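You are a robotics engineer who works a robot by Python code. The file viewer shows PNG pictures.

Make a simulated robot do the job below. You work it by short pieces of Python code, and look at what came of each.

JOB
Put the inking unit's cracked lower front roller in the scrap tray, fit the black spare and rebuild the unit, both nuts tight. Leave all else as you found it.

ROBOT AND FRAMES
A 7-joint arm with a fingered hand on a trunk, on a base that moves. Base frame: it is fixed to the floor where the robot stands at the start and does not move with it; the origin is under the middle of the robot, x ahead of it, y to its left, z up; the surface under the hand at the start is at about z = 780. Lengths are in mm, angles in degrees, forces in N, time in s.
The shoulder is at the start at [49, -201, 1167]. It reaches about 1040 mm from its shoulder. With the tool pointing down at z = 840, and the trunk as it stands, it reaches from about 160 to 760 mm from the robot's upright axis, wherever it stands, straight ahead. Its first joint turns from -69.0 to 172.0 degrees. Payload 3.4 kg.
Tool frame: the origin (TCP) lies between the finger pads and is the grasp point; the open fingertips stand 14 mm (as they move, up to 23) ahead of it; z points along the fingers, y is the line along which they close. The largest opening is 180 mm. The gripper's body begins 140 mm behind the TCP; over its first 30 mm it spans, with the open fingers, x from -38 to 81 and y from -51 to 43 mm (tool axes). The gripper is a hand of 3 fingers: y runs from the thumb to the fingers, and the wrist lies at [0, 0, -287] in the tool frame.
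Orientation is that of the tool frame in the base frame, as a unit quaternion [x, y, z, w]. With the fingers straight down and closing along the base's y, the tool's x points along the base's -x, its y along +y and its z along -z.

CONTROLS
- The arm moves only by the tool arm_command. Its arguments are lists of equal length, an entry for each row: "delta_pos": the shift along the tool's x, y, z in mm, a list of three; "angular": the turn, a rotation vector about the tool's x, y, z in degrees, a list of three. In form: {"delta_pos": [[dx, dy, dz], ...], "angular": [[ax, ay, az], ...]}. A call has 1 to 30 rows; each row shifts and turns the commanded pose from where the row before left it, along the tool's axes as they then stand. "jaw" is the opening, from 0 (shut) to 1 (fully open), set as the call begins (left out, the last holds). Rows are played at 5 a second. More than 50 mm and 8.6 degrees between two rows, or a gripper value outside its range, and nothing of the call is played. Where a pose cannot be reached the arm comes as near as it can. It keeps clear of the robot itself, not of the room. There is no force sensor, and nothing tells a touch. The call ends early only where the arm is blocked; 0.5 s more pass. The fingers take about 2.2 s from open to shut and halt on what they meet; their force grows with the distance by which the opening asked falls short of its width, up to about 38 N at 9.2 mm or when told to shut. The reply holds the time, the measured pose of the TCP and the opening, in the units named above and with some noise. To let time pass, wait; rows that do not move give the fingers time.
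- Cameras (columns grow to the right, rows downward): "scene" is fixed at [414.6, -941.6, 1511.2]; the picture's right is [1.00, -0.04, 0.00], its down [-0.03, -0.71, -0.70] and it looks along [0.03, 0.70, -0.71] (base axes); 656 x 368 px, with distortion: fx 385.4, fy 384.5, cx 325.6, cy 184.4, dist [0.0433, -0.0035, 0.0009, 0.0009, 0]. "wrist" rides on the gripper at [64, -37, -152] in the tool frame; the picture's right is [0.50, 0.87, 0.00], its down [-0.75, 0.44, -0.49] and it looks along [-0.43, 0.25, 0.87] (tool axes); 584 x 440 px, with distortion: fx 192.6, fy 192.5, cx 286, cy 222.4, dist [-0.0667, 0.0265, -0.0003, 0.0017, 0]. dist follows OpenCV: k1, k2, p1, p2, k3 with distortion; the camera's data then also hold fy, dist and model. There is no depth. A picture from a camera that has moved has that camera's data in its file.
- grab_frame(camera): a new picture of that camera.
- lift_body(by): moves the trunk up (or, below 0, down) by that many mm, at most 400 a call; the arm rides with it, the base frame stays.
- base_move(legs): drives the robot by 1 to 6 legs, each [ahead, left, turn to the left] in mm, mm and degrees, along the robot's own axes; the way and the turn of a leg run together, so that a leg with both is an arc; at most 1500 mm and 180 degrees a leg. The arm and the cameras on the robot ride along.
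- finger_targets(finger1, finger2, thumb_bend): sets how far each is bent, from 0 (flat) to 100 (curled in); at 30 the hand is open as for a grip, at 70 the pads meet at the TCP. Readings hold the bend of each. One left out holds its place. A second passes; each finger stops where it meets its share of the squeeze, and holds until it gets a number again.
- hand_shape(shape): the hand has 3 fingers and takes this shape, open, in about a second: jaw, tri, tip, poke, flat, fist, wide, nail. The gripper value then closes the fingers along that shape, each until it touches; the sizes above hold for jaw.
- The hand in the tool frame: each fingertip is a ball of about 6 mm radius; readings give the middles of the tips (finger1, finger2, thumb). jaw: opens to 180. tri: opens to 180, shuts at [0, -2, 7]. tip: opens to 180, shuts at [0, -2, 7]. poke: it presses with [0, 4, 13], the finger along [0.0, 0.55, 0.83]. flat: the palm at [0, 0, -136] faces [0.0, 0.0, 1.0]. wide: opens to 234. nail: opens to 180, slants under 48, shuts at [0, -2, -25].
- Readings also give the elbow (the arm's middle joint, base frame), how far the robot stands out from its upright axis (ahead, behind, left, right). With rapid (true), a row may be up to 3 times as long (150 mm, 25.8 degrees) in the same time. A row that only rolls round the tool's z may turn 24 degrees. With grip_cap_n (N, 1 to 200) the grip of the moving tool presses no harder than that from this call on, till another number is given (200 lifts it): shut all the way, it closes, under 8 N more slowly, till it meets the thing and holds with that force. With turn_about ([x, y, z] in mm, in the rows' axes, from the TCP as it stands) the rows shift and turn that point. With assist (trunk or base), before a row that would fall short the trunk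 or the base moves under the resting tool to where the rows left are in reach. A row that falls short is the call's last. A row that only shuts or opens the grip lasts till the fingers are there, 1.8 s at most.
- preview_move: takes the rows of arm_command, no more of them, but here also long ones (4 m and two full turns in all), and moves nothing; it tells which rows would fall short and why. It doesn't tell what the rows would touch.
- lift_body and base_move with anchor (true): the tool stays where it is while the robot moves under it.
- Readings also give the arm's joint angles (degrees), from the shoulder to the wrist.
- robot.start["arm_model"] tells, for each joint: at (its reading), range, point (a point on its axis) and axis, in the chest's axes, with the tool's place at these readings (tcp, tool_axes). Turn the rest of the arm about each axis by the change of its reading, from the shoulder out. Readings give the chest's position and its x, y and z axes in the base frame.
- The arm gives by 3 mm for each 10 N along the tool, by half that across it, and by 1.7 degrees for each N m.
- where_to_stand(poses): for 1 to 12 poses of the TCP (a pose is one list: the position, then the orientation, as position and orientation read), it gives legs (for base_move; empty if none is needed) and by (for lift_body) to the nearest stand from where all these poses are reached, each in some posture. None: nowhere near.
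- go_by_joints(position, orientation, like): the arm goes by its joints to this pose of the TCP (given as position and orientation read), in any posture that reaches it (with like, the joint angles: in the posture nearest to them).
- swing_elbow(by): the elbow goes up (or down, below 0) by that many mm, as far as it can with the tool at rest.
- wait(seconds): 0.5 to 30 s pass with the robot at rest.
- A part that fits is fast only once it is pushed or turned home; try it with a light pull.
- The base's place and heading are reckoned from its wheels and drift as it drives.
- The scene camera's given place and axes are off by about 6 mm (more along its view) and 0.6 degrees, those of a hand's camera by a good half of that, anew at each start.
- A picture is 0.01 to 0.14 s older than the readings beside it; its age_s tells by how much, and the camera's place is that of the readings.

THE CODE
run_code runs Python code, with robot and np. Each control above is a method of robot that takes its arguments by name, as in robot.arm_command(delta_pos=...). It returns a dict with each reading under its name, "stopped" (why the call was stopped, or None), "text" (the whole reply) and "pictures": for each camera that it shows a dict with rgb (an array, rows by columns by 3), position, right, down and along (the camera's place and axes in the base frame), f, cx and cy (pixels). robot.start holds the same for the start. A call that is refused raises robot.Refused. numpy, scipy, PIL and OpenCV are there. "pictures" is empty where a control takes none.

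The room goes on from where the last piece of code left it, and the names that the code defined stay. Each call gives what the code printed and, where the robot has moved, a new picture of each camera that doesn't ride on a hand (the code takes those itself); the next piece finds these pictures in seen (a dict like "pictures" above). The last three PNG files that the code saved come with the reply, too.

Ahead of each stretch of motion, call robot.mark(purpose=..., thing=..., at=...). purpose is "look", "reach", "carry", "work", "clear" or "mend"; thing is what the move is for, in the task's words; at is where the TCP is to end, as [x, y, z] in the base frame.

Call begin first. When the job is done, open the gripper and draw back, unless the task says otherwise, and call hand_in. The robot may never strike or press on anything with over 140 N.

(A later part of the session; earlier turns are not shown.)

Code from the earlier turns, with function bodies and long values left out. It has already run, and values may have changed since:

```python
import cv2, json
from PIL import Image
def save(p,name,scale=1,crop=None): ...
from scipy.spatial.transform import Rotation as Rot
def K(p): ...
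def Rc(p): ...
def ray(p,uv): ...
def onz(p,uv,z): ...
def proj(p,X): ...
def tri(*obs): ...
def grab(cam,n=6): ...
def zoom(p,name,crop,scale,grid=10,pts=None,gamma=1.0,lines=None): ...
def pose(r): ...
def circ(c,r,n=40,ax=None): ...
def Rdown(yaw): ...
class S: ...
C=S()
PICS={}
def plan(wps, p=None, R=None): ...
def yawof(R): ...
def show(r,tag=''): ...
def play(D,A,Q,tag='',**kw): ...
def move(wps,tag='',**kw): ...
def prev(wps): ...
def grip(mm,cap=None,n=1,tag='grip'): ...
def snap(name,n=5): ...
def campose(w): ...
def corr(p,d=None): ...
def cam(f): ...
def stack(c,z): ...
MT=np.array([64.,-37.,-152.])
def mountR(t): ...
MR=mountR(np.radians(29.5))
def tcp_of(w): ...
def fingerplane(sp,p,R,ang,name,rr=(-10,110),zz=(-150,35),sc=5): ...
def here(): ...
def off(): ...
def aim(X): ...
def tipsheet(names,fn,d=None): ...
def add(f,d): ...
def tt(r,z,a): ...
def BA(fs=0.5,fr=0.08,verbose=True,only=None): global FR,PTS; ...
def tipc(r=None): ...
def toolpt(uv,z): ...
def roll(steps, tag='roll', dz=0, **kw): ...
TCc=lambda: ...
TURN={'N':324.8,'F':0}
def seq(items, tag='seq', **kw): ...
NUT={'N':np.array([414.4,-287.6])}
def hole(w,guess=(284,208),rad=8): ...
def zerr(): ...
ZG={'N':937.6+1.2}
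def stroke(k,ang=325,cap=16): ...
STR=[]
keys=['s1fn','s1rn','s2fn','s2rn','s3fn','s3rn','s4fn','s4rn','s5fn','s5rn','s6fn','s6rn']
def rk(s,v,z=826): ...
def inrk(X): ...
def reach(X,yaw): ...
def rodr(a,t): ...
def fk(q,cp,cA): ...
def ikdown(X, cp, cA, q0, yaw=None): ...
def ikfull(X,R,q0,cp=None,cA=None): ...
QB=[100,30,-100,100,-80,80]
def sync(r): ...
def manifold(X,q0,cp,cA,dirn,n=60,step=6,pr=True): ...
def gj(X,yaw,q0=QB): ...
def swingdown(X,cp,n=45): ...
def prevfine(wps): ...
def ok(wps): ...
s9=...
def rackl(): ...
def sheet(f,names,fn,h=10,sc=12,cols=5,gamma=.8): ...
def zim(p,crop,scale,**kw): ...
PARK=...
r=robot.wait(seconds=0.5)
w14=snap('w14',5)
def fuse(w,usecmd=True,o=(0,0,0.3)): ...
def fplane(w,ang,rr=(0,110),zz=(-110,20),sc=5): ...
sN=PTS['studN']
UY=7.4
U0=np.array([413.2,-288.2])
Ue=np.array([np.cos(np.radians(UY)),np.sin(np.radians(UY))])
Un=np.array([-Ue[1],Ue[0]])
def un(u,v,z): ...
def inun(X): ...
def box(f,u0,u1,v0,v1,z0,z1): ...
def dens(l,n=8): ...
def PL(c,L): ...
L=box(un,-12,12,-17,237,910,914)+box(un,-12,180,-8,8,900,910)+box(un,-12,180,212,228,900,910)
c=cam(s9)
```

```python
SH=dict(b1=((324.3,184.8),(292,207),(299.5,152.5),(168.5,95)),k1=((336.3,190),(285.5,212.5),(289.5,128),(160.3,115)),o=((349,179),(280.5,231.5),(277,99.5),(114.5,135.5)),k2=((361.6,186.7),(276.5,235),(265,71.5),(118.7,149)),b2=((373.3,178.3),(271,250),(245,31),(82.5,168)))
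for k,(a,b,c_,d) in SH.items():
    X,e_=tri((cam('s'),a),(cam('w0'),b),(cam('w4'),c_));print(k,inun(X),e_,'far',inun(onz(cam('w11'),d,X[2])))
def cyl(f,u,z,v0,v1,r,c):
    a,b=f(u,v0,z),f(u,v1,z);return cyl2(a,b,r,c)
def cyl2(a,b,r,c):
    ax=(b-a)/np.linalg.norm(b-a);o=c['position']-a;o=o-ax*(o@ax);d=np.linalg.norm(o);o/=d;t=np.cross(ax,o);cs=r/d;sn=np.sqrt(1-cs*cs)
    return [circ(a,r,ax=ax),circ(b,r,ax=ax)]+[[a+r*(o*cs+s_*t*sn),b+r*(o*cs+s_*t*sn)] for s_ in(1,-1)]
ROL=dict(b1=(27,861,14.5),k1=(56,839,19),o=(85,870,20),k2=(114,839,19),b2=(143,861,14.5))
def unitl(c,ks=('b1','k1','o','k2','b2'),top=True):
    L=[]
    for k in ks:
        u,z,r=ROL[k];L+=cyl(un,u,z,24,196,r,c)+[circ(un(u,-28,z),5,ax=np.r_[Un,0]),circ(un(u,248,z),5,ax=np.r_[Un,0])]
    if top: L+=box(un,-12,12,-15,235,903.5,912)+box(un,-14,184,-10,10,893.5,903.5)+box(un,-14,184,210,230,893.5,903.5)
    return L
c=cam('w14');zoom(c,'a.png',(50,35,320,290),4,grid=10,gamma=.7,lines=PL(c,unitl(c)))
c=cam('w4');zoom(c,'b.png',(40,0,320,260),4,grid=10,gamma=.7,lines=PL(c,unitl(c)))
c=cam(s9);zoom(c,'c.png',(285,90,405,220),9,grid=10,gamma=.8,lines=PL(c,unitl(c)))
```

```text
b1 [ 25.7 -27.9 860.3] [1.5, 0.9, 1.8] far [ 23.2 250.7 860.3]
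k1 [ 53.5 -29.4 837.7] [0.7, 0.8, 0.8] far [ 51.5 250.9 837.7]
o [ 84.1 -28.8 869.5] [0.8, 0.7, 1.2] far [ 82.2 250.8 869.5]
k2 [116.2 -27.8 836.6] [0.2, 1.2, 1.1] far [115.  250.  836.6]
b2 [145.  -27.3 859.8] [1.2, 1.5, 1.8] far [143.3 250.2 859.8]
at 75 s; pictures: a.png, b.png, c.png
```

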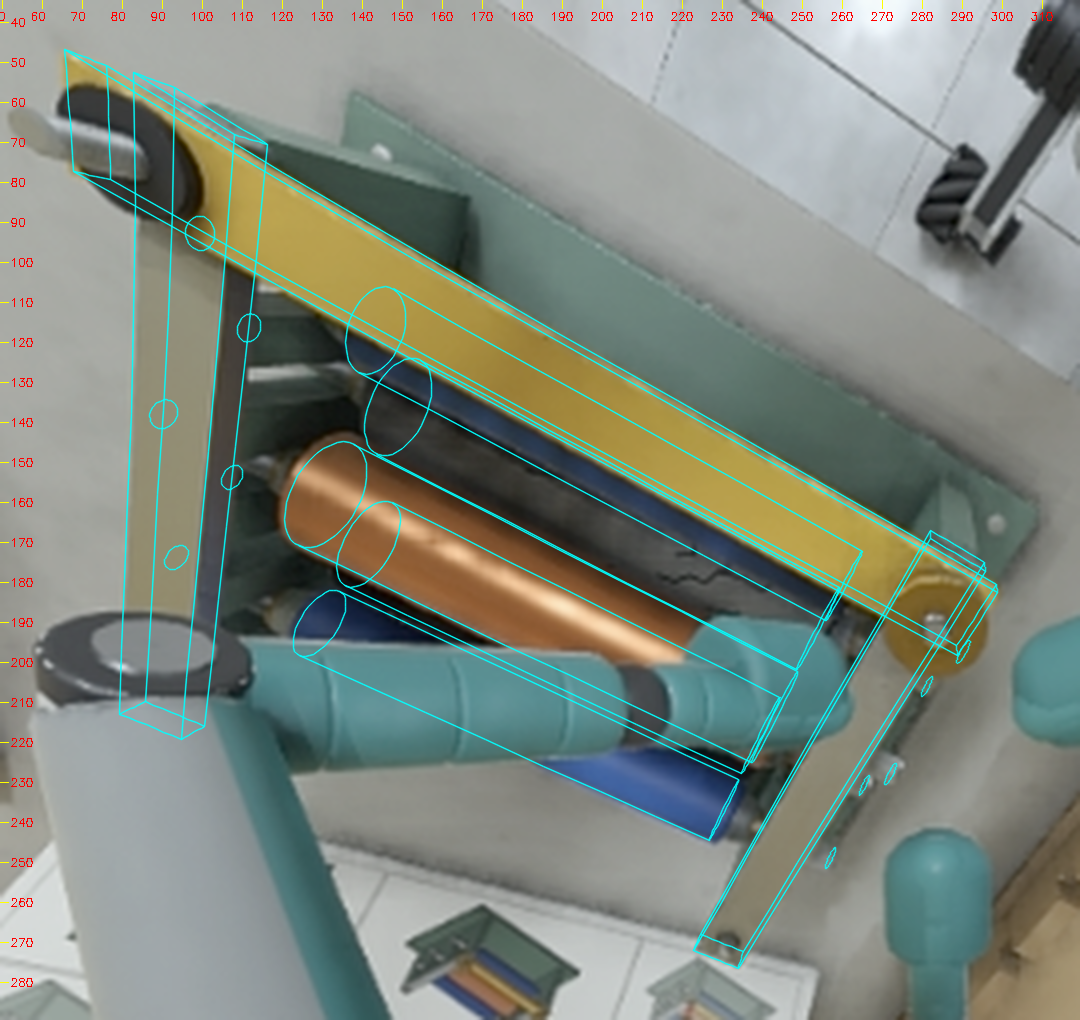

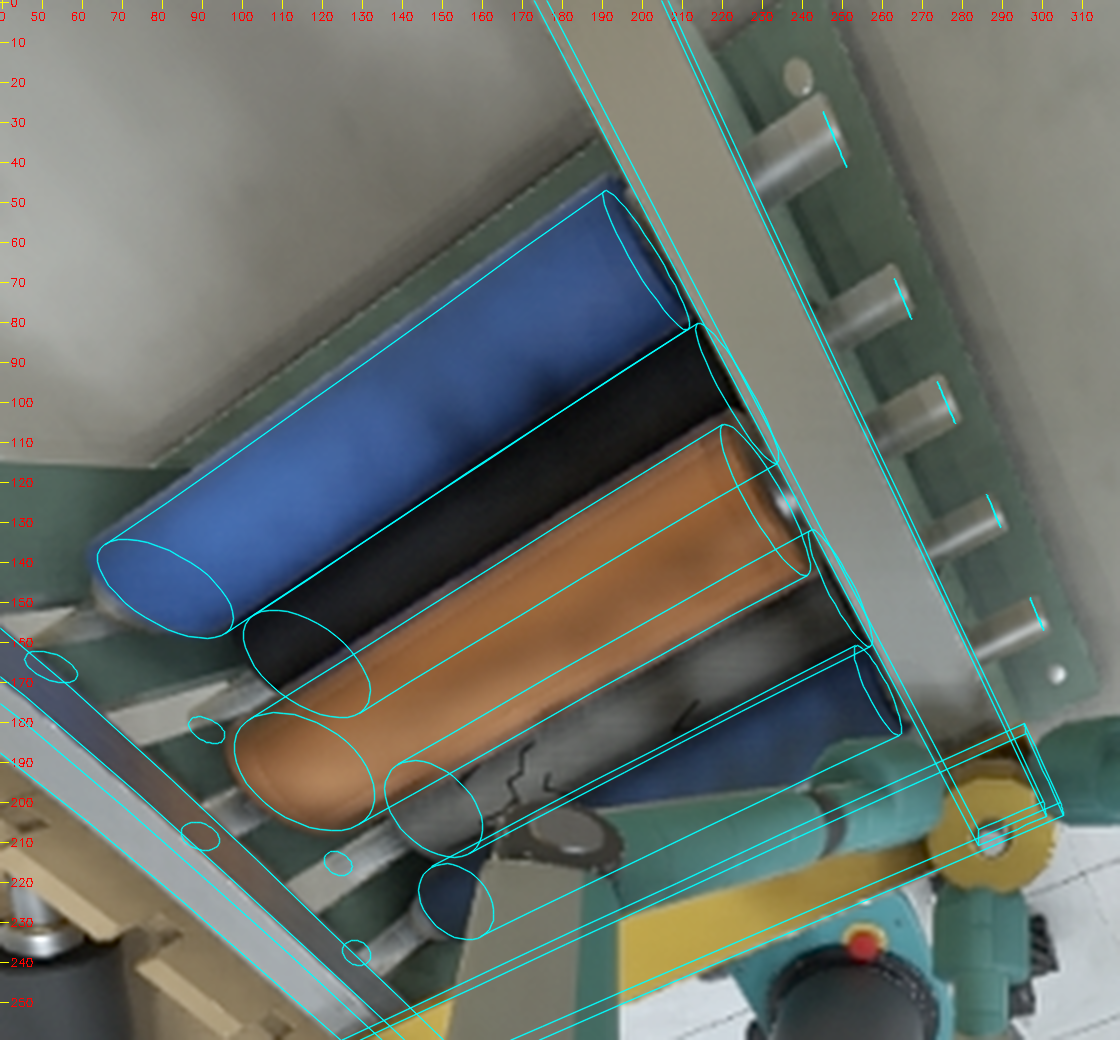

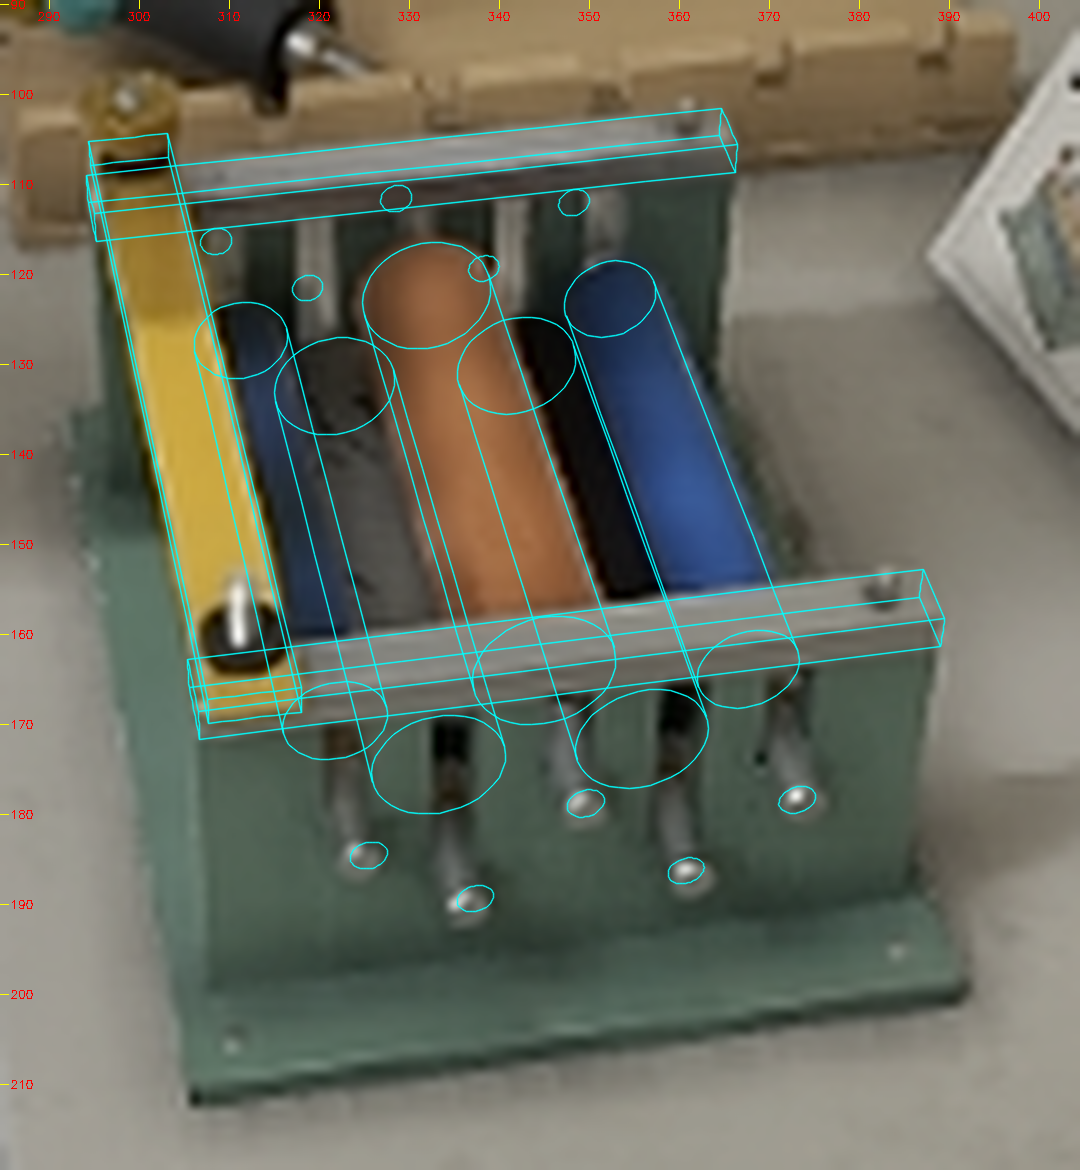

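```python
ROL=dict(b1=(24.5,860,16),k1=(53,837.3,20),o=(84.5,869.5,22),k2=(116,837,20),b2=(144.5,860,16))
robot.mark(purpose='reach',thing='far nut',at=[384.7,-69.6,936])
r=robot.hand_shape(shape='jaw');show(r,'jaw')
NUT['F']=np.array([384.7,-69.6])
seq([('m',(*NUT['F'],950),Rdown(8),4.5),('m',(*NUT['F'],935.3),None,4)],'down',jaw=38/180)
w15=snap('w15',4);h=hole(w15)[0];print(h,toolpt(h,1.5),here()[0],C.last['fingertips'])
zoom(w15,'a.png',(255,180,315,240),16,grid=5,gamma=.8,lines=[proj(TCc(),circ((0,0,3),14.5)),proj(TCc(),circ((0,0,-1),3.3))])
```

```text
jaw t 75.7 p [383.  -70.5 985.5] err [-0.3  0.1  0.5] rerr [0.21 0.24 0.15] yaw 8.1 gap 176.9 bend [31.0, 31.0, 30.0] J [107.7, 39.5, -88.2, 119.3, -76.7, 93.9, 162.2] 
down t 78.6 p [383.6 -68.4 935.5] err [-1.1  1.2  0.2] rerr [0.21 0.24 0.15] yaw 8.1 gap 37.9 bend [62.0, 62.0, 62.0] J [103.3, 39.4, -91.0, 120.7, -82.5, 90.6, 163.0] 
[282.13429752 209.52993348] [-1.08322062 -1.28862697  1.5       ] [383.14953365 -67.75770384 935.01745084] [[22.4, 12.6, 6.9], [-21.9, 14.1, 6.7], [-0.8, -25.7, 7.9]]
at 79 s; pictures: scene, a.png
```

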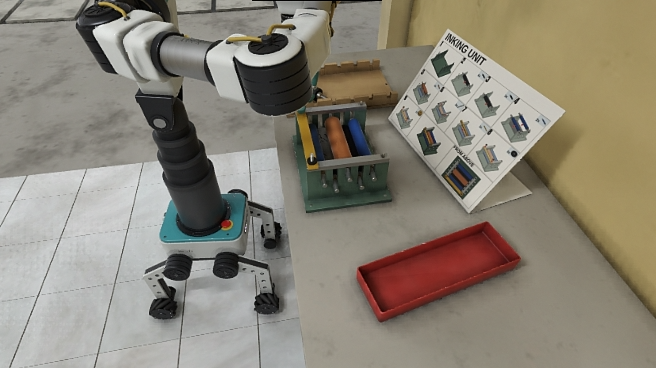

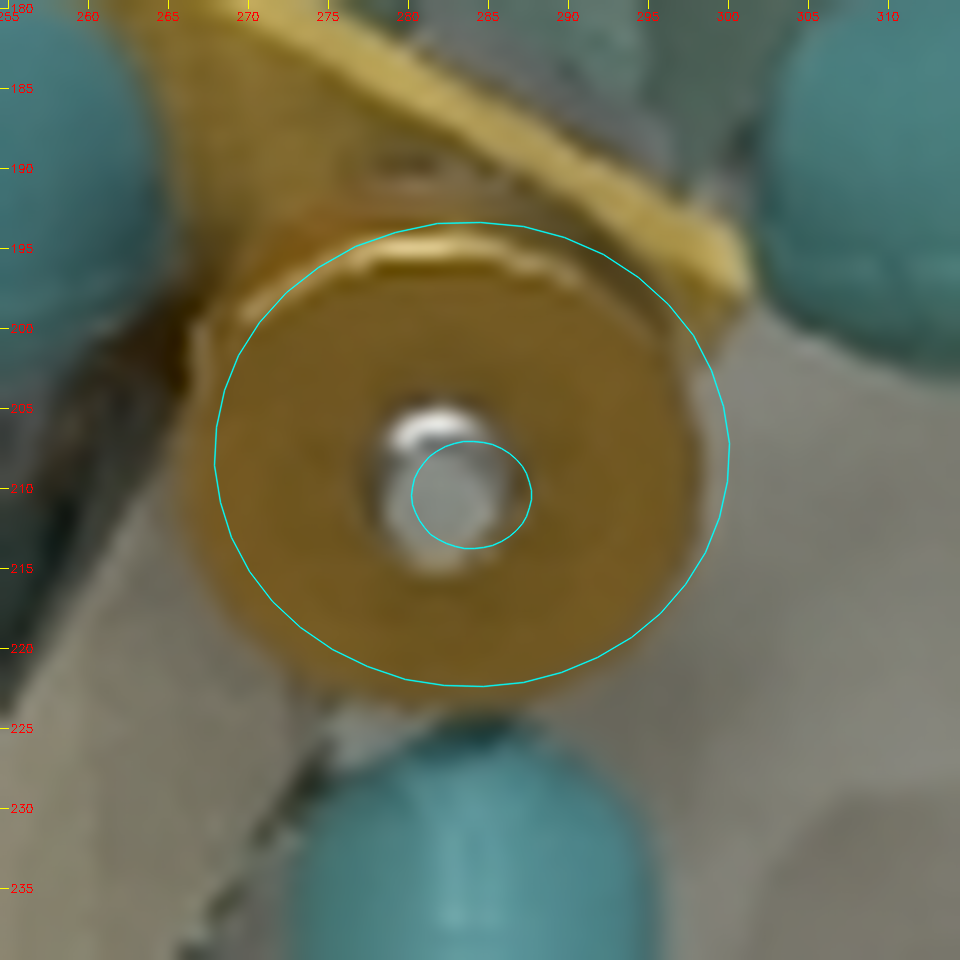

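```python
NUT['F']=NUT['F']+C.R.apply([-1.1,-1.2,0])[:2]
robot.mark(purpose='work',thing='far nut',at=[*NUT['F'],941])
move([((*NUT['F'],935.3),C.R,4)],'centre',jaw=34/180)
grip(0,cap=30);tipc();w=snap('t',2);print(hole(w))
seq([('r',8),('r',16),('r',143),('m',C.p+[0,0,0.8],None,8),('r',158)],'unscrew');TURN['F']=325;ZG['F']=935.3+1.1
tipc();w=snap('t',2);print(hole(w),zerr())
PITCH=1.2
def stroke(k,ang=325,cap=16,pull=4.3):
    seq([('m',(*NUT[k],ZG[k]),None,8),('z',1),('r',-ang)],'back',jaw=38/180)
    w=snap('t',2);h0=hole(w)[0];z0=zerr()
    grip(0,cap=cap)
    z1=zerr()
    seq([('r',ang/2),('m',C.p+[0,0,pull],None,8),('r',ang/2)],'unscrew');TURN[k]+=ang;ZG[k]+=PITCH*ang/360
    w=snap('t',3);z2=zerr();print('>>',k,TURN[k],'open',h0.round(1),'held',hole(w)[0].round(1),'zerr %.1f %.1f %.1f'%(z0,z1,z2))
    STR.append(zim(w,(260,183,310,233),7,grid=5,gamma=.8));Image.fromarray(np.hstack(STR[-4:])).save('a.png')
    return z2>-1.0
STR=[]
stroke('F',pull=1.2);stroke('F',pull=1.2)
```

```text
centre t 79.4 p [385.7 -70.9 934.8] err [-0.3 -0.3 -0.5] rerr [0.21 0.24 0.15] yaw 8.1 gap 32.8 bend [62.0, 62.0, 63.0] J [103.2, 39.8, -91.0, 120.7, -82.5, 90.6, 162.6] 
grip t 80.6 p [386.4 -73.  934.4] err [ 0.4 -2.4 -0.9] rerr [0.21 0.24 0.15] yaw 8.1 gap 24.1 bend [65.0, 66.0, 65.0] J [103.2, 39.9, -91.0, 120.7, -82.6, 90.6, 162.5] 
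tips [[15.9, 10.1, 6.5], [-14.7, 8.0, 6.1], [-0.5, -14.5, 5.0]] centre [1.1 2.2] dia 21.6 tcp [386.3 -71.6 934.1] base [384.9 -69.5 928.2]
(array([286.39889232, 210.11282844]), np.float64(62.61290322580645))
unscrew t 84.4 p [386.7 -72.7 937.2] err [ 0.7 -2.1  1.1] rerr [ 0.11 -0.03  0.07] yaw -26.9 gap 0.0 bend [80.0, 82.0, 79.0] J [95.2, 39.3, -81.1, 120.6, -85.7, 97.8, -161.5] 
tips [[-16.6, -22.9, -7.4], [33.9, -3.1, -9.7], [0.5, 20.2, -4.5]] centre [ 6.3 -7.1] dia 43.7 tcp [386.7 -71.1 936.7] base [377.9 -74.6 943.9]
(array([285.4632176 , 201.41784118]), np.float64(96.96666666666667)) 2.4326954911642815
back t 89.4 p [386.2 -71.1 936.9] err [ 0.2 -0.5  0.5] rerr [0.11 0.01 0.02] yaw 8.0 gap 37.1 bend [62.0, 62.0, 61.0] J [104.4, 39.8, -91.4, 120.8, -81.9, 90.3, 162.8] 
grip t 90.6 p [386.3 -71.4 936.8] err [ 0.3 -0.8  0.4] rerr [0.11 0.01 0.02] yaw 8.0 gap 25.1 bend [64.0, 65.0, 64.0] J [104.3, 39.8, -91.4, 120.8, -81.9, 90.3, 162.8] 
unscrew t 94.3 p [384.7 -72.  937.6] err [-1.3 -1.4  0. ] rerr [0.03 0.11 0.4 ] yaw -26.6 gap 25.0 bend [65.0, 65.0, 64.0] J [94.0, 39.0, -80.6, 120.4, -86.3, 98.3, -161.5] 
>> F 650 open [285.1 208.5] held [284.2 209.6] zerr 1.0 0.2 0.2
back t 99.1 p [386.1 -70.7 937.6] err [ 0.1 -0.1  0.1] rerr [ 0.01 -0.11  0.02] yaw 8.0 gap 37.3 bend [61.0, 62.0, 61.0] J [104.6, 39.9, -91.3, 120.9, -81.9, 90.4, 163.0] 
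grip t 100.6 p [385.9 -70.8 937.1] err [-0.1 -0.2 -0.4] rerr [ 0.   -0.    0.15] yaw 8.1 gap 24.2 bend [64.0, 65.0, 65.0] J [104.5, 39.9, -91.3, 120.9, -81.9, 90.4, 162.9] 
unscrew t 104.2 p [383.3 -71.  938.8] err [-2.7 -0.4  0.1] rerr [0.05 0.22 0.04] yaw -27.0 gap 23.8 bend [65.0, 65.0, 65.0] J [94.4, 39.1, -80.5, 120.6, -85.9, 98.3, -161.2] 
>> F 975 open [285.6 209.3] held [285.  210.5] zerr -0.4 -1.0 0.2
at 104 s; pictures: scene, a.png
```

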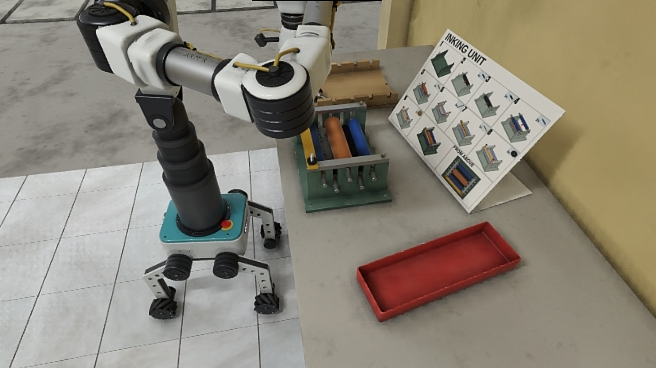

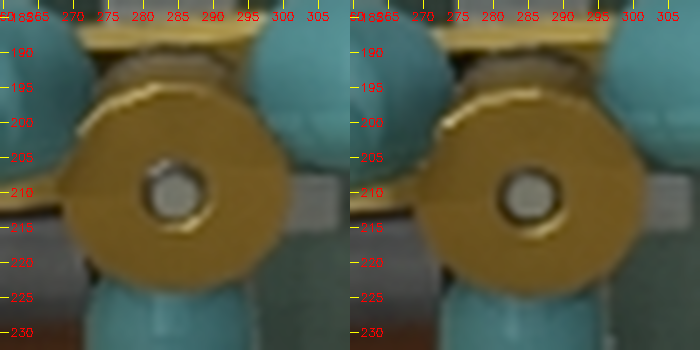

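```python
ZG['F']-=0.3
for i in range(3):
    if stroke('F'): print('FREE');break
```

```text
back t 108.9 p [385.3 -70.9 937.8] err [-0.7 -0.3 -0.5] rerr [ 0.12 -0.11  0.02] yaw 8.0 gap 39.0 bend [62.0, 62.0, 61.0] J [103.5, 39.9, -90.7, 120.8, -82.4, 90.7, 162.9] 
grip t 110.1 p [385.1 -70.7 937.4] err [-0.9 -0.1 -0.9] rerr [ 0.24 -0.1   0.02] yaw 8.0 gap 23.2 bend [64.0, 65.0, 65.0] J [103.4, 39.9, -90.7, 120.8, -82.4, 90.7, 162.8] 
unscrew t 113.8 p [386.8 -69.9 939.4] err [ 0.8  0.7 -3.2] rerr [0.14 0.08 0.04] yaw -27.0 gap 24.7 bend [65.0, 66.0, 64.0] J [93.8, 39.0, -79.8, 120.5, -86.1, 98.6, -161.4] 
>> F 1300 open [285.3 209.3] held [283.9 208. ] zerr -0.2 -0.6 -2.1
back t 117.5 p [386.7 -70.7 939.7] err [ 0.7 -0.1  0.3] rerr [-0.11 -0.01  0.02] yaw 8.0 gap 38.9 bend [62.0, 62.0, 61.0] J [104.1, 39.8, -90.8, 120.7, -82.0, 90.9, 162.9] 
grip t 118.7 p [386.8 -71.1 939.2] err [ 0.8 -0.5 -0.2] rerr [-0.11 -0.01  0.02] yaw 8.0 gap 23.4 bend [64.0, 65.0, 65.0] J [104.0, 39.8, -90.8, 120.7, -82.0, 90.9, 162.8] 
unscrew t 122.3 p [386.1 -71.6 941.4] err [ 0.1 -1.  -2.3] rerr [-0.08  0.14  0.07] yaw -26.9 gap 23.9 bend [64.0, 66.0, 65.0] J [94.3, 38.9, -79.4, 120.4, -85.6, 99.3, -161.4] 
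>> F 1625 open [285.6 209.1] held [286.8 208.4] zerr 0.1 -0.3 -0.9
FREE
at 122 s; pictures: scene, a.png
```

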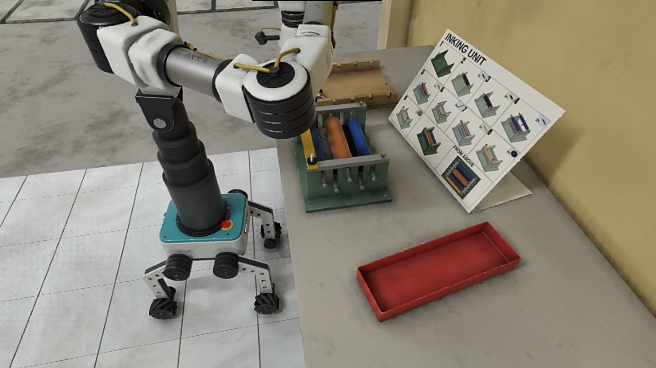

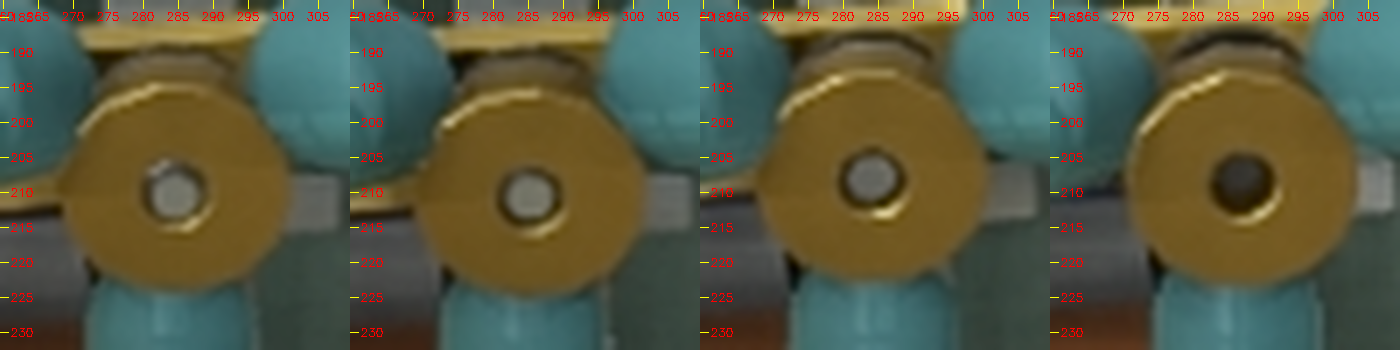

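```python
robot.mark(purpose='carry',thing='far nut',at=[680,132,844])
move([(C.p+[0,0,6],C.R,3)],'lift');print(zerr())
w=snap('w16',3);print(hole(w));zoom(w,'a.png',(255,175,315,235),12,grid=5,gamma=.8)
XY=np.array([PTS[k][:2] for k in keys]);m=XY.mean(0);e=np.linalg.svd(XY-m)[2][0];e*=np.sign(e[0]);nrm=np.array([-e[1],e[0]])
print('rack yaw',np.degrees(np.arctan2(e[1],e[0])),((XY-XY[0])@e).round(1))
RK0=m+e*((XY[0]-m)@e-36)+7*nrm;RKe,RKn=e,nrm;print(RK0)
def rk(s,v,z=825): return np.r_[RK0+s*RKe+v*RKn,z]
SEG=[(0,22),(36,80),(95,139),(154.5,198.5),(214,258),(273,318),(333,355)]
def rackl():
    L=[]
    for v in(0,220):
        for a,b in SEG: L.append([rk(a,v-6.5),rk(b,v-6.5),rk(b,v+6.5),rk(a,v+6.5),rk(a,v-6.5)])
    return L
c=cam('w11');zoom(c,'b.png',(95,170,385,360),4,lines=[proj(c,l) for l in rackl()],gamma=.8)
for yaw in(-22,218): print(yaw,ikfull(rk(344,0,844),Rdown(yaw),QB).round(),ikfull(rk(344,0,950),Rdown(yaw),QB).round())
print(ikfull(un(0,110,915),Rdown(98),QB).round(),ikfull(rk(295,110,837),Rdown(98),QB).round(),ikfull(rk(295,110,900),Rdown(98),QB).round())
```

```text
lift t 123.1 p [385.2 -71.3 948.8] err [-0.8 -0.7 -0.9] rerr [-0.08  0.14  0.07] yaw -26.9 gap 23.7 bend [64.0, 66.0, 65.0] J [94.7, 38.7, -79.0, 120.2, -85.0, 99.7, -161.3] 
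-1.030336901808937
(array([286.59348915, 208.63856427]), np.float64(42.785714285714285))
rack yaw 7.7318299517260956 [  0.   43.8  60.3 103.6 119.5 163.3 178.2 222.3 237.5 283.8 299.3 320.1]
[341.35378191  84.44034553]
-22 [ 94.  -8. -95.  31. -86.  86. 151.] [104.  -8. -98.  29. -78.  92. 150.]
218 [ 94.  -8. -95.  31. -86.  86. -89.] [104.  -8. -98.  29. -78.  92. -90.]
[108.  59. -99. 123. -84.  88.  56.] [ 93. -18. -94.  29. -88.  86.  40.] [ 99. -18. -96.  30. -82.  89.  40.]
at 123 s; pictures: scene, a.png, b.png
```

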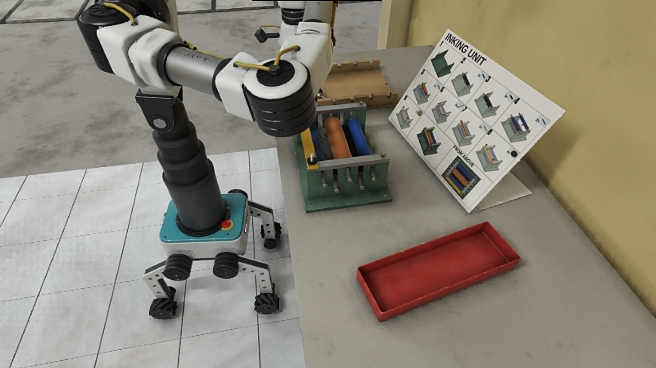

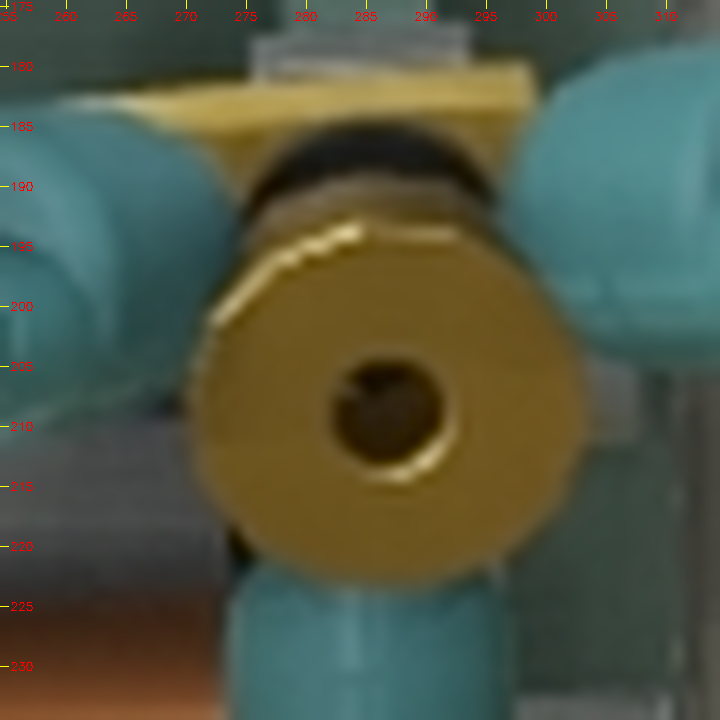

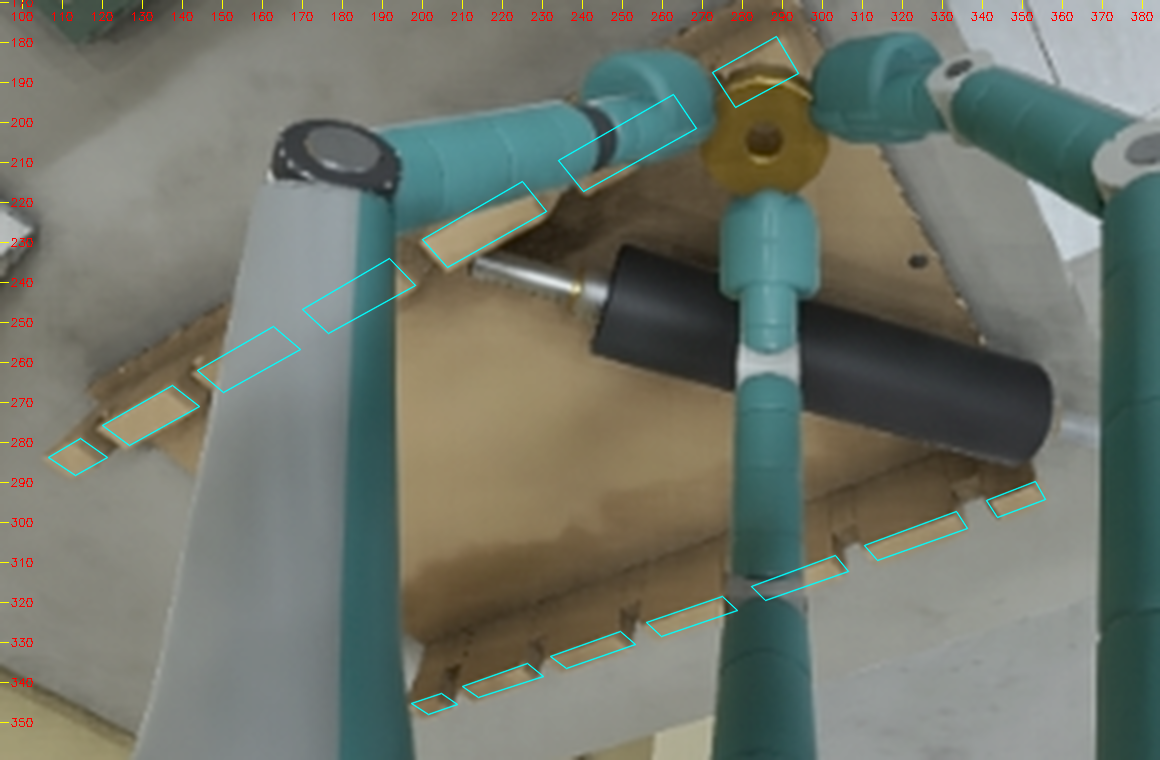

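```python
post2=rk(344,0)
wps=[(C.p+[0,0,22],C.R,11),((430,-20,985),Rdown(-52),22),((600,140,945),Rdown(-118),26),(post2+[-10,5,85],Rdown(-138),22),(post2+[0,0,58],Rdown(-142),12)]
if ok(wps):
    move(wps,'toPost2')
    w17=fuse(snap('w17',5));s12=grab('scene',8);c=cam(w17)
    zoom(c,'a.png',(0,0,584,440),2,grid=20,lines=[proj(c,l) for l in rackl()])
    zoom(c,'b.png',(240,150,330,240),11,lines=[proj(c,l) for l in rackl()],gamma=.8)
    zoom(s12,'c.png',(340,30,440,130),9,gamma=.8);print(hole(w17),C.last['fingertips'])
```

```text
23 every row is in reach

toPost2 t 129.1 p [681.3 131.  881.5] err [-0.9  0.3 -1.5] rerr [0.11 0.04 0.07] yaw -141.9 gap 24.4 bend [64.0, 66.0, 65.0] J [94.3, -7.2, -87.8, 32.5, -92.6, 90.3, -88.3] 
(array([287.68257419, 210.0261985 ]), np.float64(49.99456521739129)) [[16.4, 11.4, 6.9], [-13.7, 10.5, 5.7], [-0.6, -14.8, 6.5]]
at 129 s; pictures: scene, a.png, b.png, c.png
```

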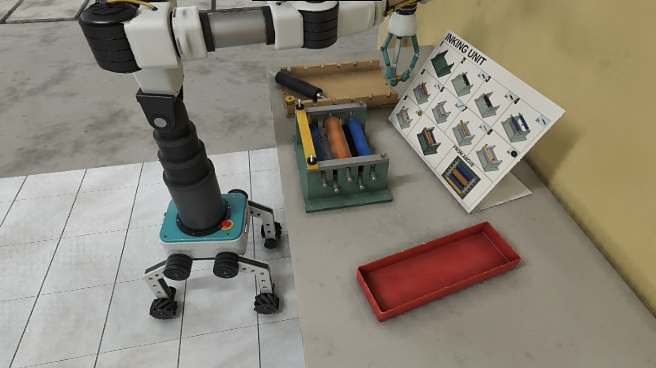

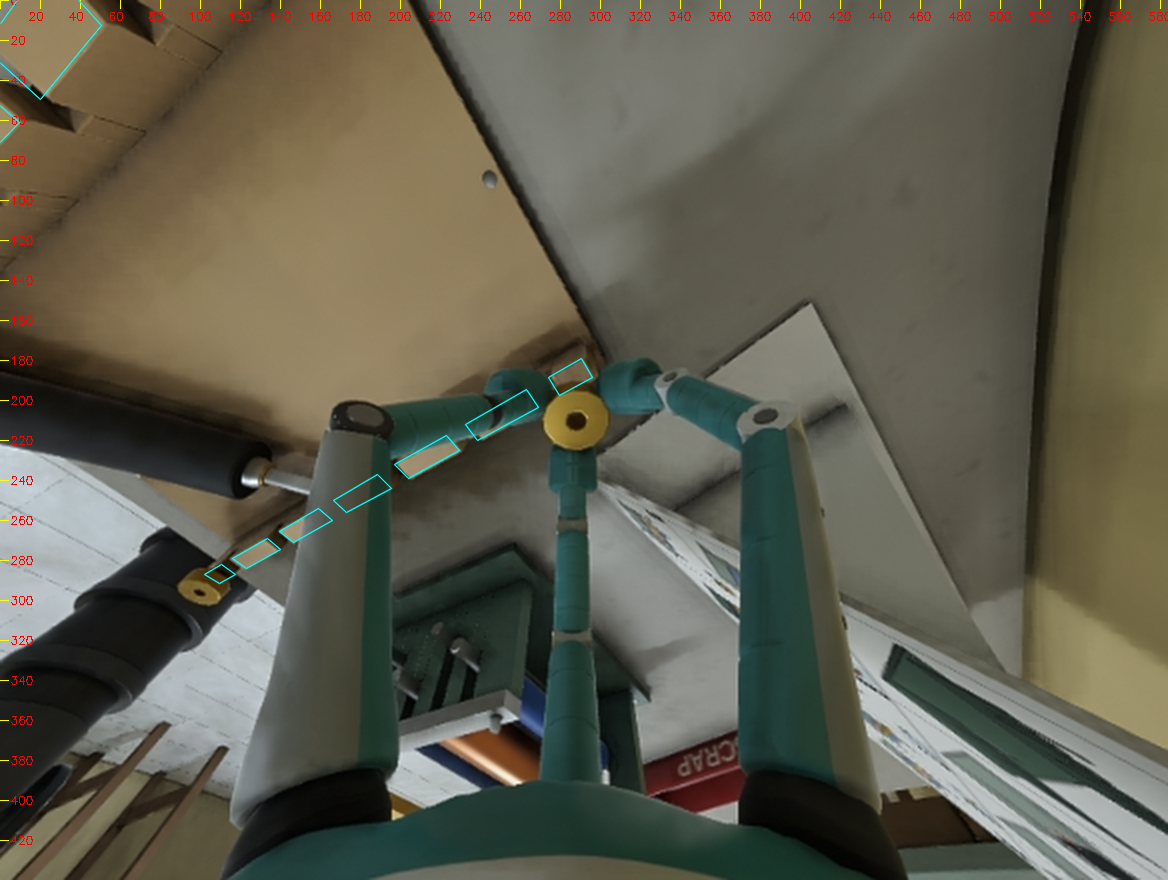

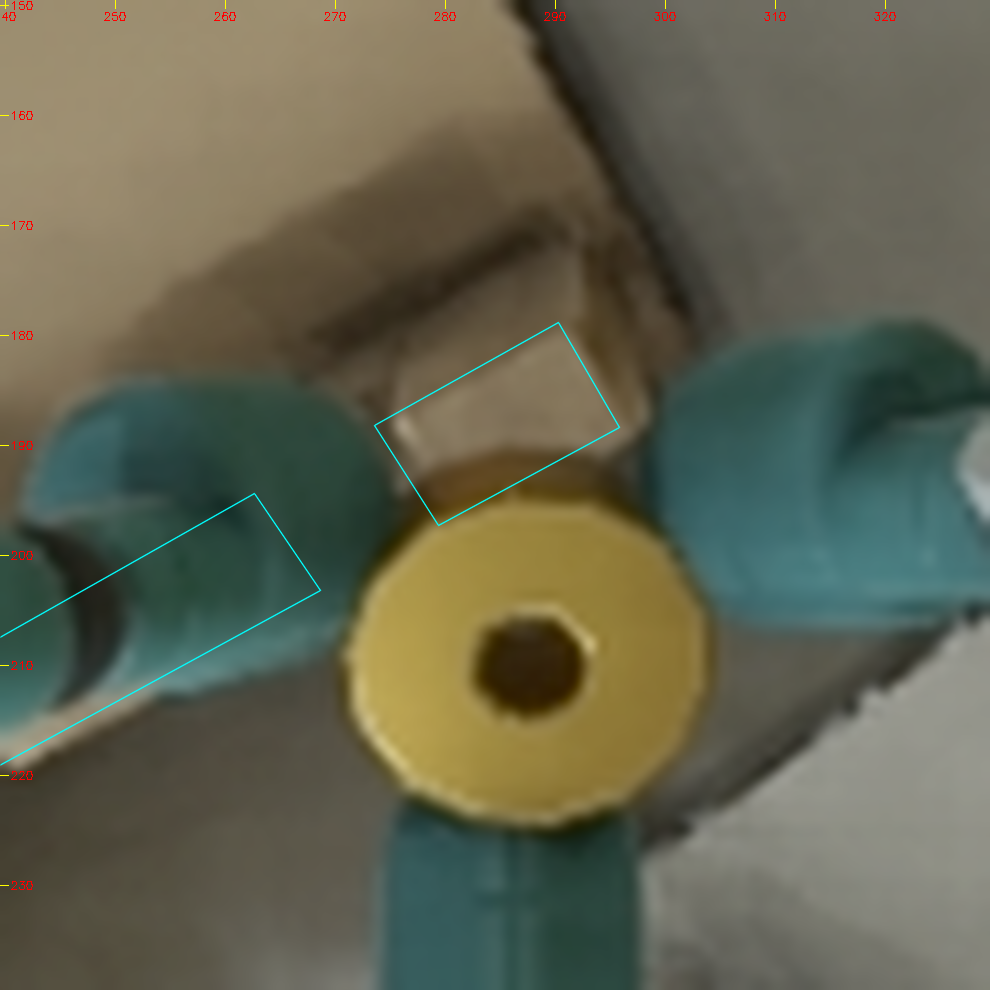

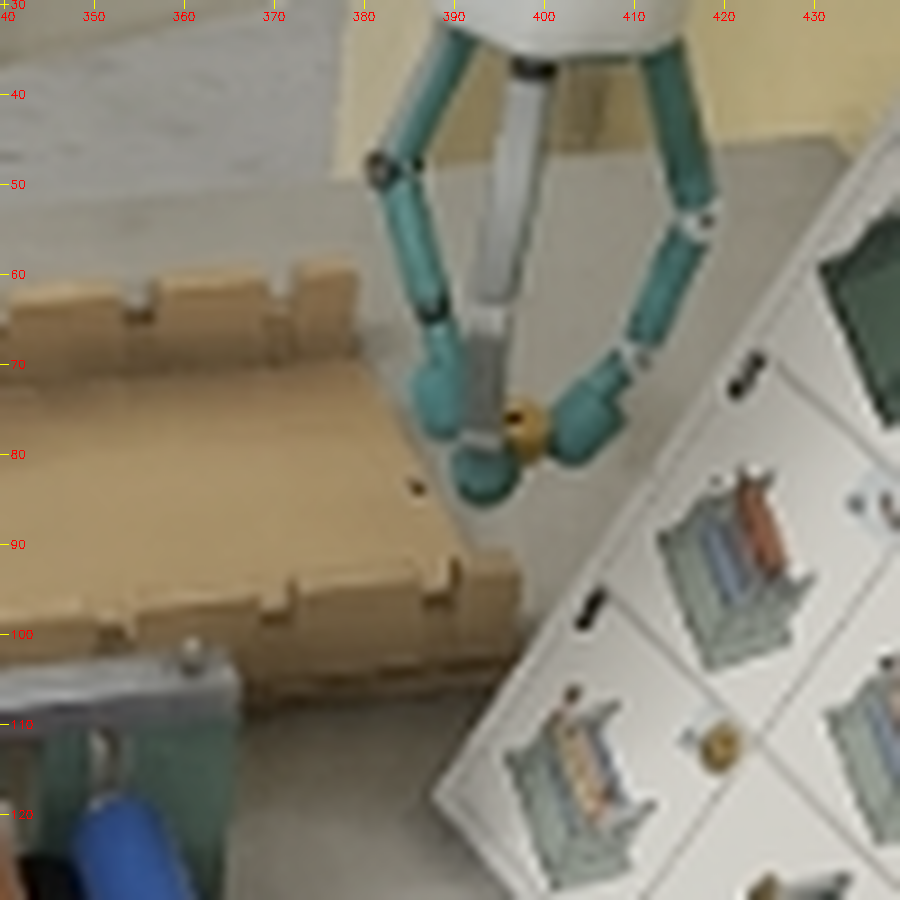

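```python
pc=(onz(c,(275.3,187.7),825)+onz(c,(298.5,187.3),825))/2;print(inrk(pc))
nt=toolpt((287.7,210.0),2);print(nt)
pa,Ra=tcp_of(w17);tg=pc-Ra.apply([nt[0],nt[1],0])-(pa-C.p)
move([((tg[0],tg[1],851),C.R,16),((tg[0],tg[1],841),C.R,3.5)],'set');print(zerr())
w18=snap('w18',3);c=cam(w18);print(hole(w18))
zoom(c,'a.png',(240,160,330,250),11,lines=[proj(c,l) for l in rackl()],gamma=.8)
```

```text
[ 3.467e+02 -4.000e-01  8.250e+02]
[0.76880791 3.40436856 2.        ]
set t 131.1 p [682.1 134.1 840.8] err [-0.5  1.7 -0.2] rerr [0.11 0.04 0.07] yaw -141.9 gap 24.0 bend [64.0, 66.0, 65.0] J [91.9, -7.5, -88.4, 32.2, -93.9, 87.8, -88.3] 
-0.556640433232019
(array([287.56218843, 210.02928714]), np.float64(45.59090909090908))
at 131 s; pictures: scene, a.png
```

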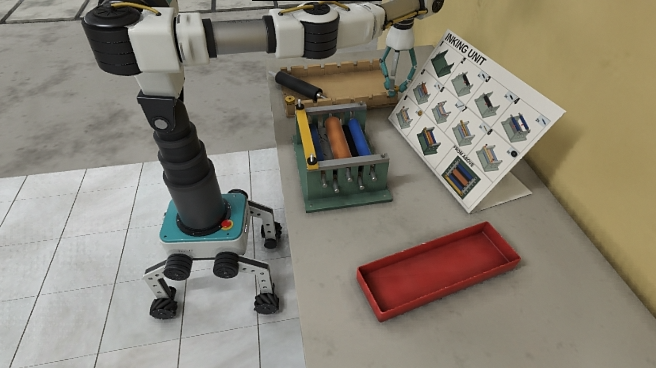

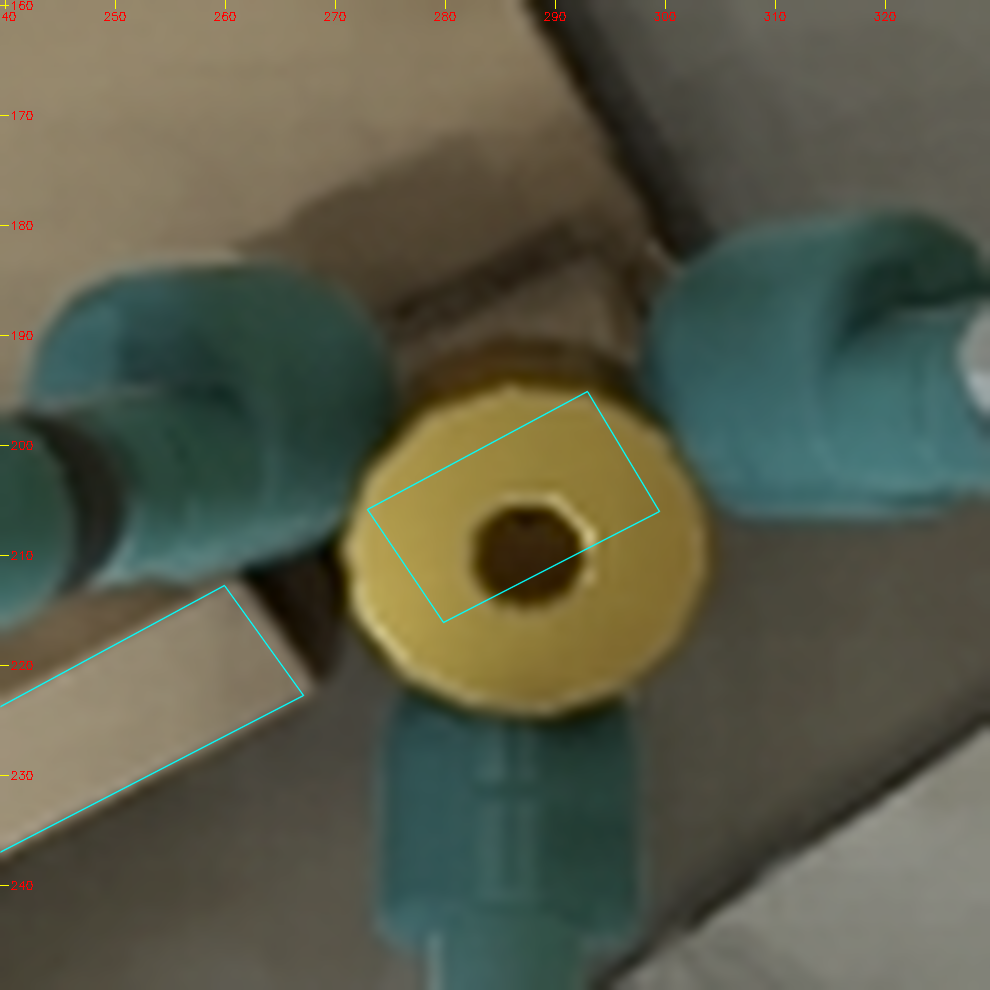

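```python
move([(C.p+[0,0,-2.2],C.R,3)],'set');z=zerr();print(z)
if z>0.3:
    PARK['nutF']=(C.p.copy(),C.R)
    robot.mark(purpose='clear',thing='far nut',at=list(C.p+[0,0,60]))
    seq([('m',C.p+[0,0,1.5],None,8),('z',2)],'release',jaw=46/180)
    w19=snap('w19',3);c=cam(w19);print(here()[0],hole(w19))
    zoom(c,'a.png',(240,160,330,250),11,lines=[proj(c,l) for l in rackl()],gamma=.8)
```

```text
set t 131.9 p [681.8 132.9 838.5] err [-0.8  0.5 -0.3] rerr [0.11 0.04 0.17] yaw -141.8 gap 24.4 bend [64.0, 66.0, 65.0] J [91.8, -7.7, -88.5, 31.8, -93.9, 87.7, -88.5] 
-0.14610769610976604
at 132 s; pictures: scene
```

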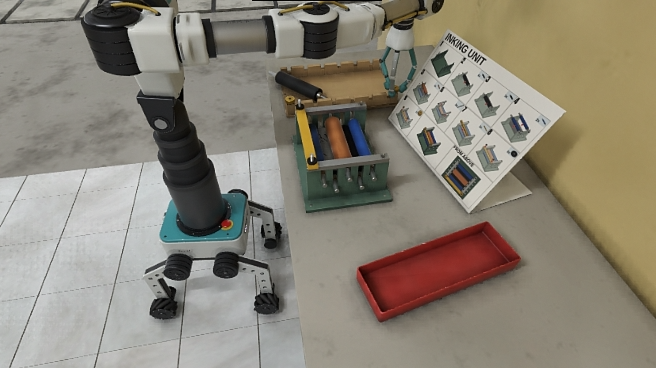

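```python
w=snap('t',3);print(hole(w));a=zim(w,(255,175,315,235),9,grid=5,gamma=.8)
move([(C.p+[0,0,-2.2],C.R,3)],'set');z=zerr();print(z)
w=snap('t',3);print(hole(w));b=zim(w,(255,175,315,235),9,grid=5,gamma=.8)
Image.fromarray(np.hstack([a,b])).save('a.png')
zoom(grab('scene',8),'c.png',(375,70,420,115),18,gamma=.8)
```

```text
(array([287.35234525, 210.43744301]), np.float64(52.50531914893616))
set t 132.8 p [681.8 132.8 838.2] err [-0.8  0.4  1.6] rerr [ 0.15 -0.07  0.17] yaw -141.8 gap 24.1 bend [64.0, 66.0, 65.0] J [91.7, -7.7, -88.5, 31.7, -93.9, 87.6, -88.6] 
1.7671130066689784
(array([287.15380425, 210.58661703]), np.float64(52.951923076923066))
at 133 s; pictures: scene, a.png, c.png
```

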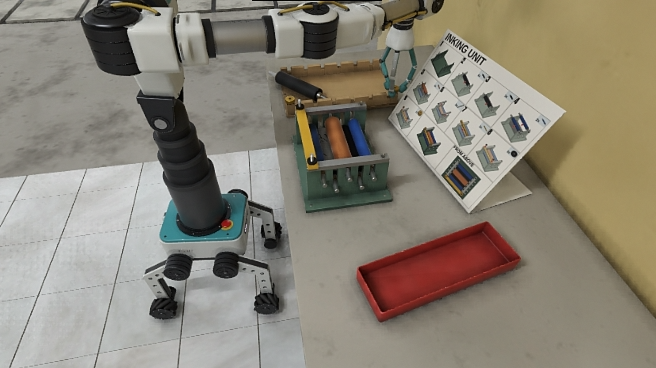

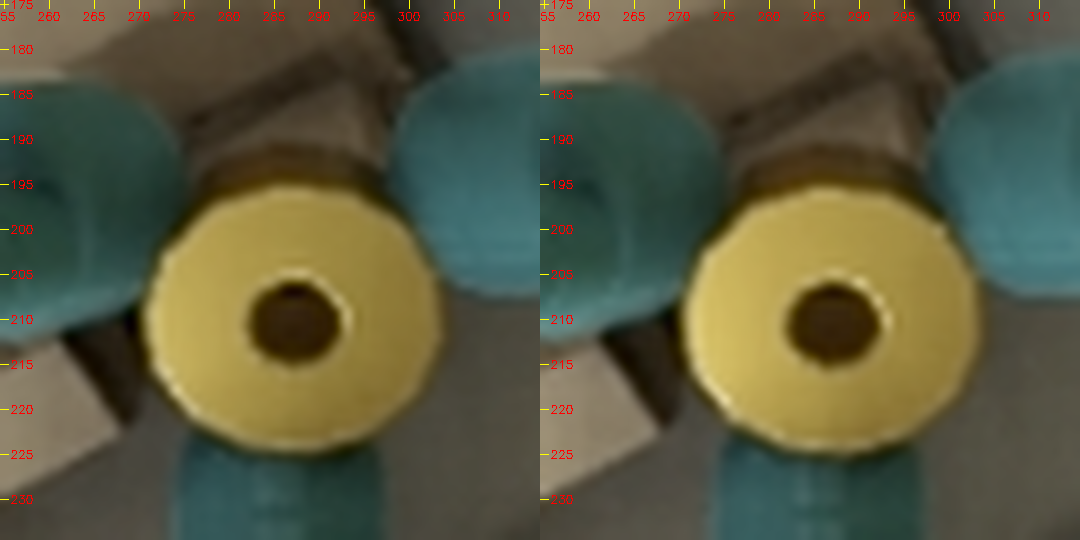

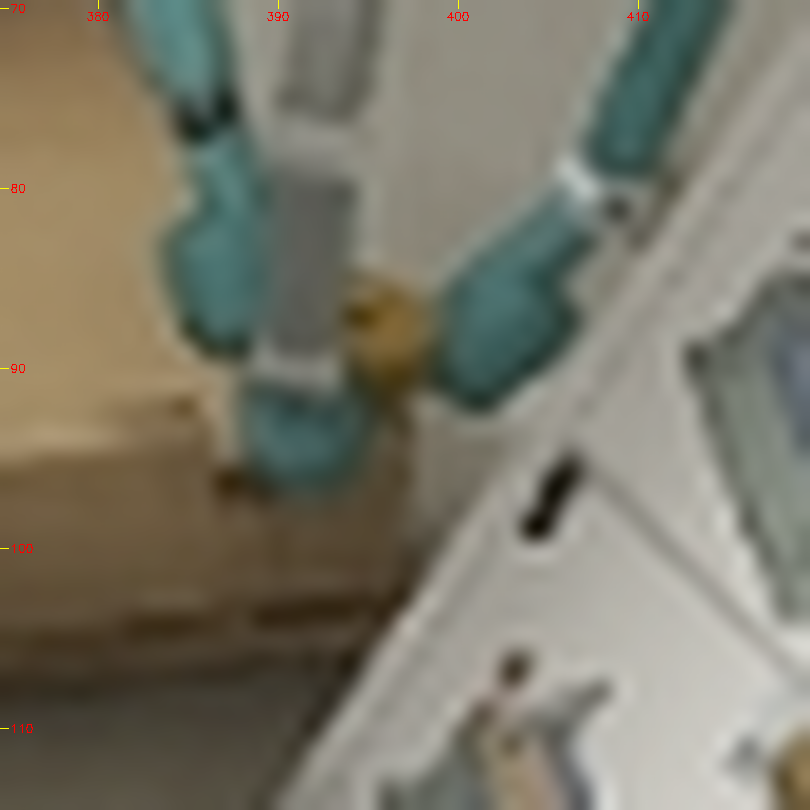

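```python
PARK['nutF']=(C.p+[0,0,2.3],C.R)
robot.mark(purpose='clear',thing='far nut',at=list(C.p+[0,0,60]))
seq([('m',C.p+[0,0,2.3],None,8),('z',1)],'release',jaw=46/180)
w19=snap('w19',3);c=cam(w19);print(here()[0],hole(w19))
zoom(c,'a.png',(240,160,330,250),9,lines=[proj(c,l) for l in rackl()],gamma=.8)
robot.mark(purpose='reach',thing='tie bar',at=list(un(-7.5,110,917)))
wps=[(C.p+[0,0,26],C.R,13),(rk(310,15,925),Rdown(205),24),((470,-60,990),Rdown(135),30),(un(-5,120,975),Rdown(103),28),(un(-7.5,110,950),Rdown(97.4),14)]
if ok(wps):
    move(wps,'toTie',jaw=56/180)
    w20=fuse(snap('w20',5));c=cam(w20)
    zoom(c,'b.png',(0,0,584,440),2,grid=20,lines=PL(c,box(un,-12,12,-15,235,903.5,912)))
    zoom(grab('scene',8),'c.png',(260,50,420,220),6,gamma=.8)
```

```text
release t 133.8 p [682.4 133.6 838. ] err [-0.2  1.2 -0.9] rerr [0.11 0.04 0.07] yaw -141.9 gap 46.0 bend [60.0, 60.0, 60.0] J [91.7, -7.7, -88.5, 31.9, -93.9, 87.6, -88.4] 
[683.06820431 134.9990222  838.79701953] (array([287.38216036, 211.41038984]), np.float64(53.88084112149531))
22 every row is in reach

toTie t 139.4 p [ 390.8 -182.5  948.7] err [-0.8 -2.4 -1.3] rerr [ 0.07  0.25 -0.02] yaw 97.4 gap 57.1 bend [58.0, 58.0, 57.0] J [98.4, 58.2, -81.7, 123.6, -82.7, 98.3, 58.4]
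at 139 s; pictures: scene, a.png, b.png, c.png
```

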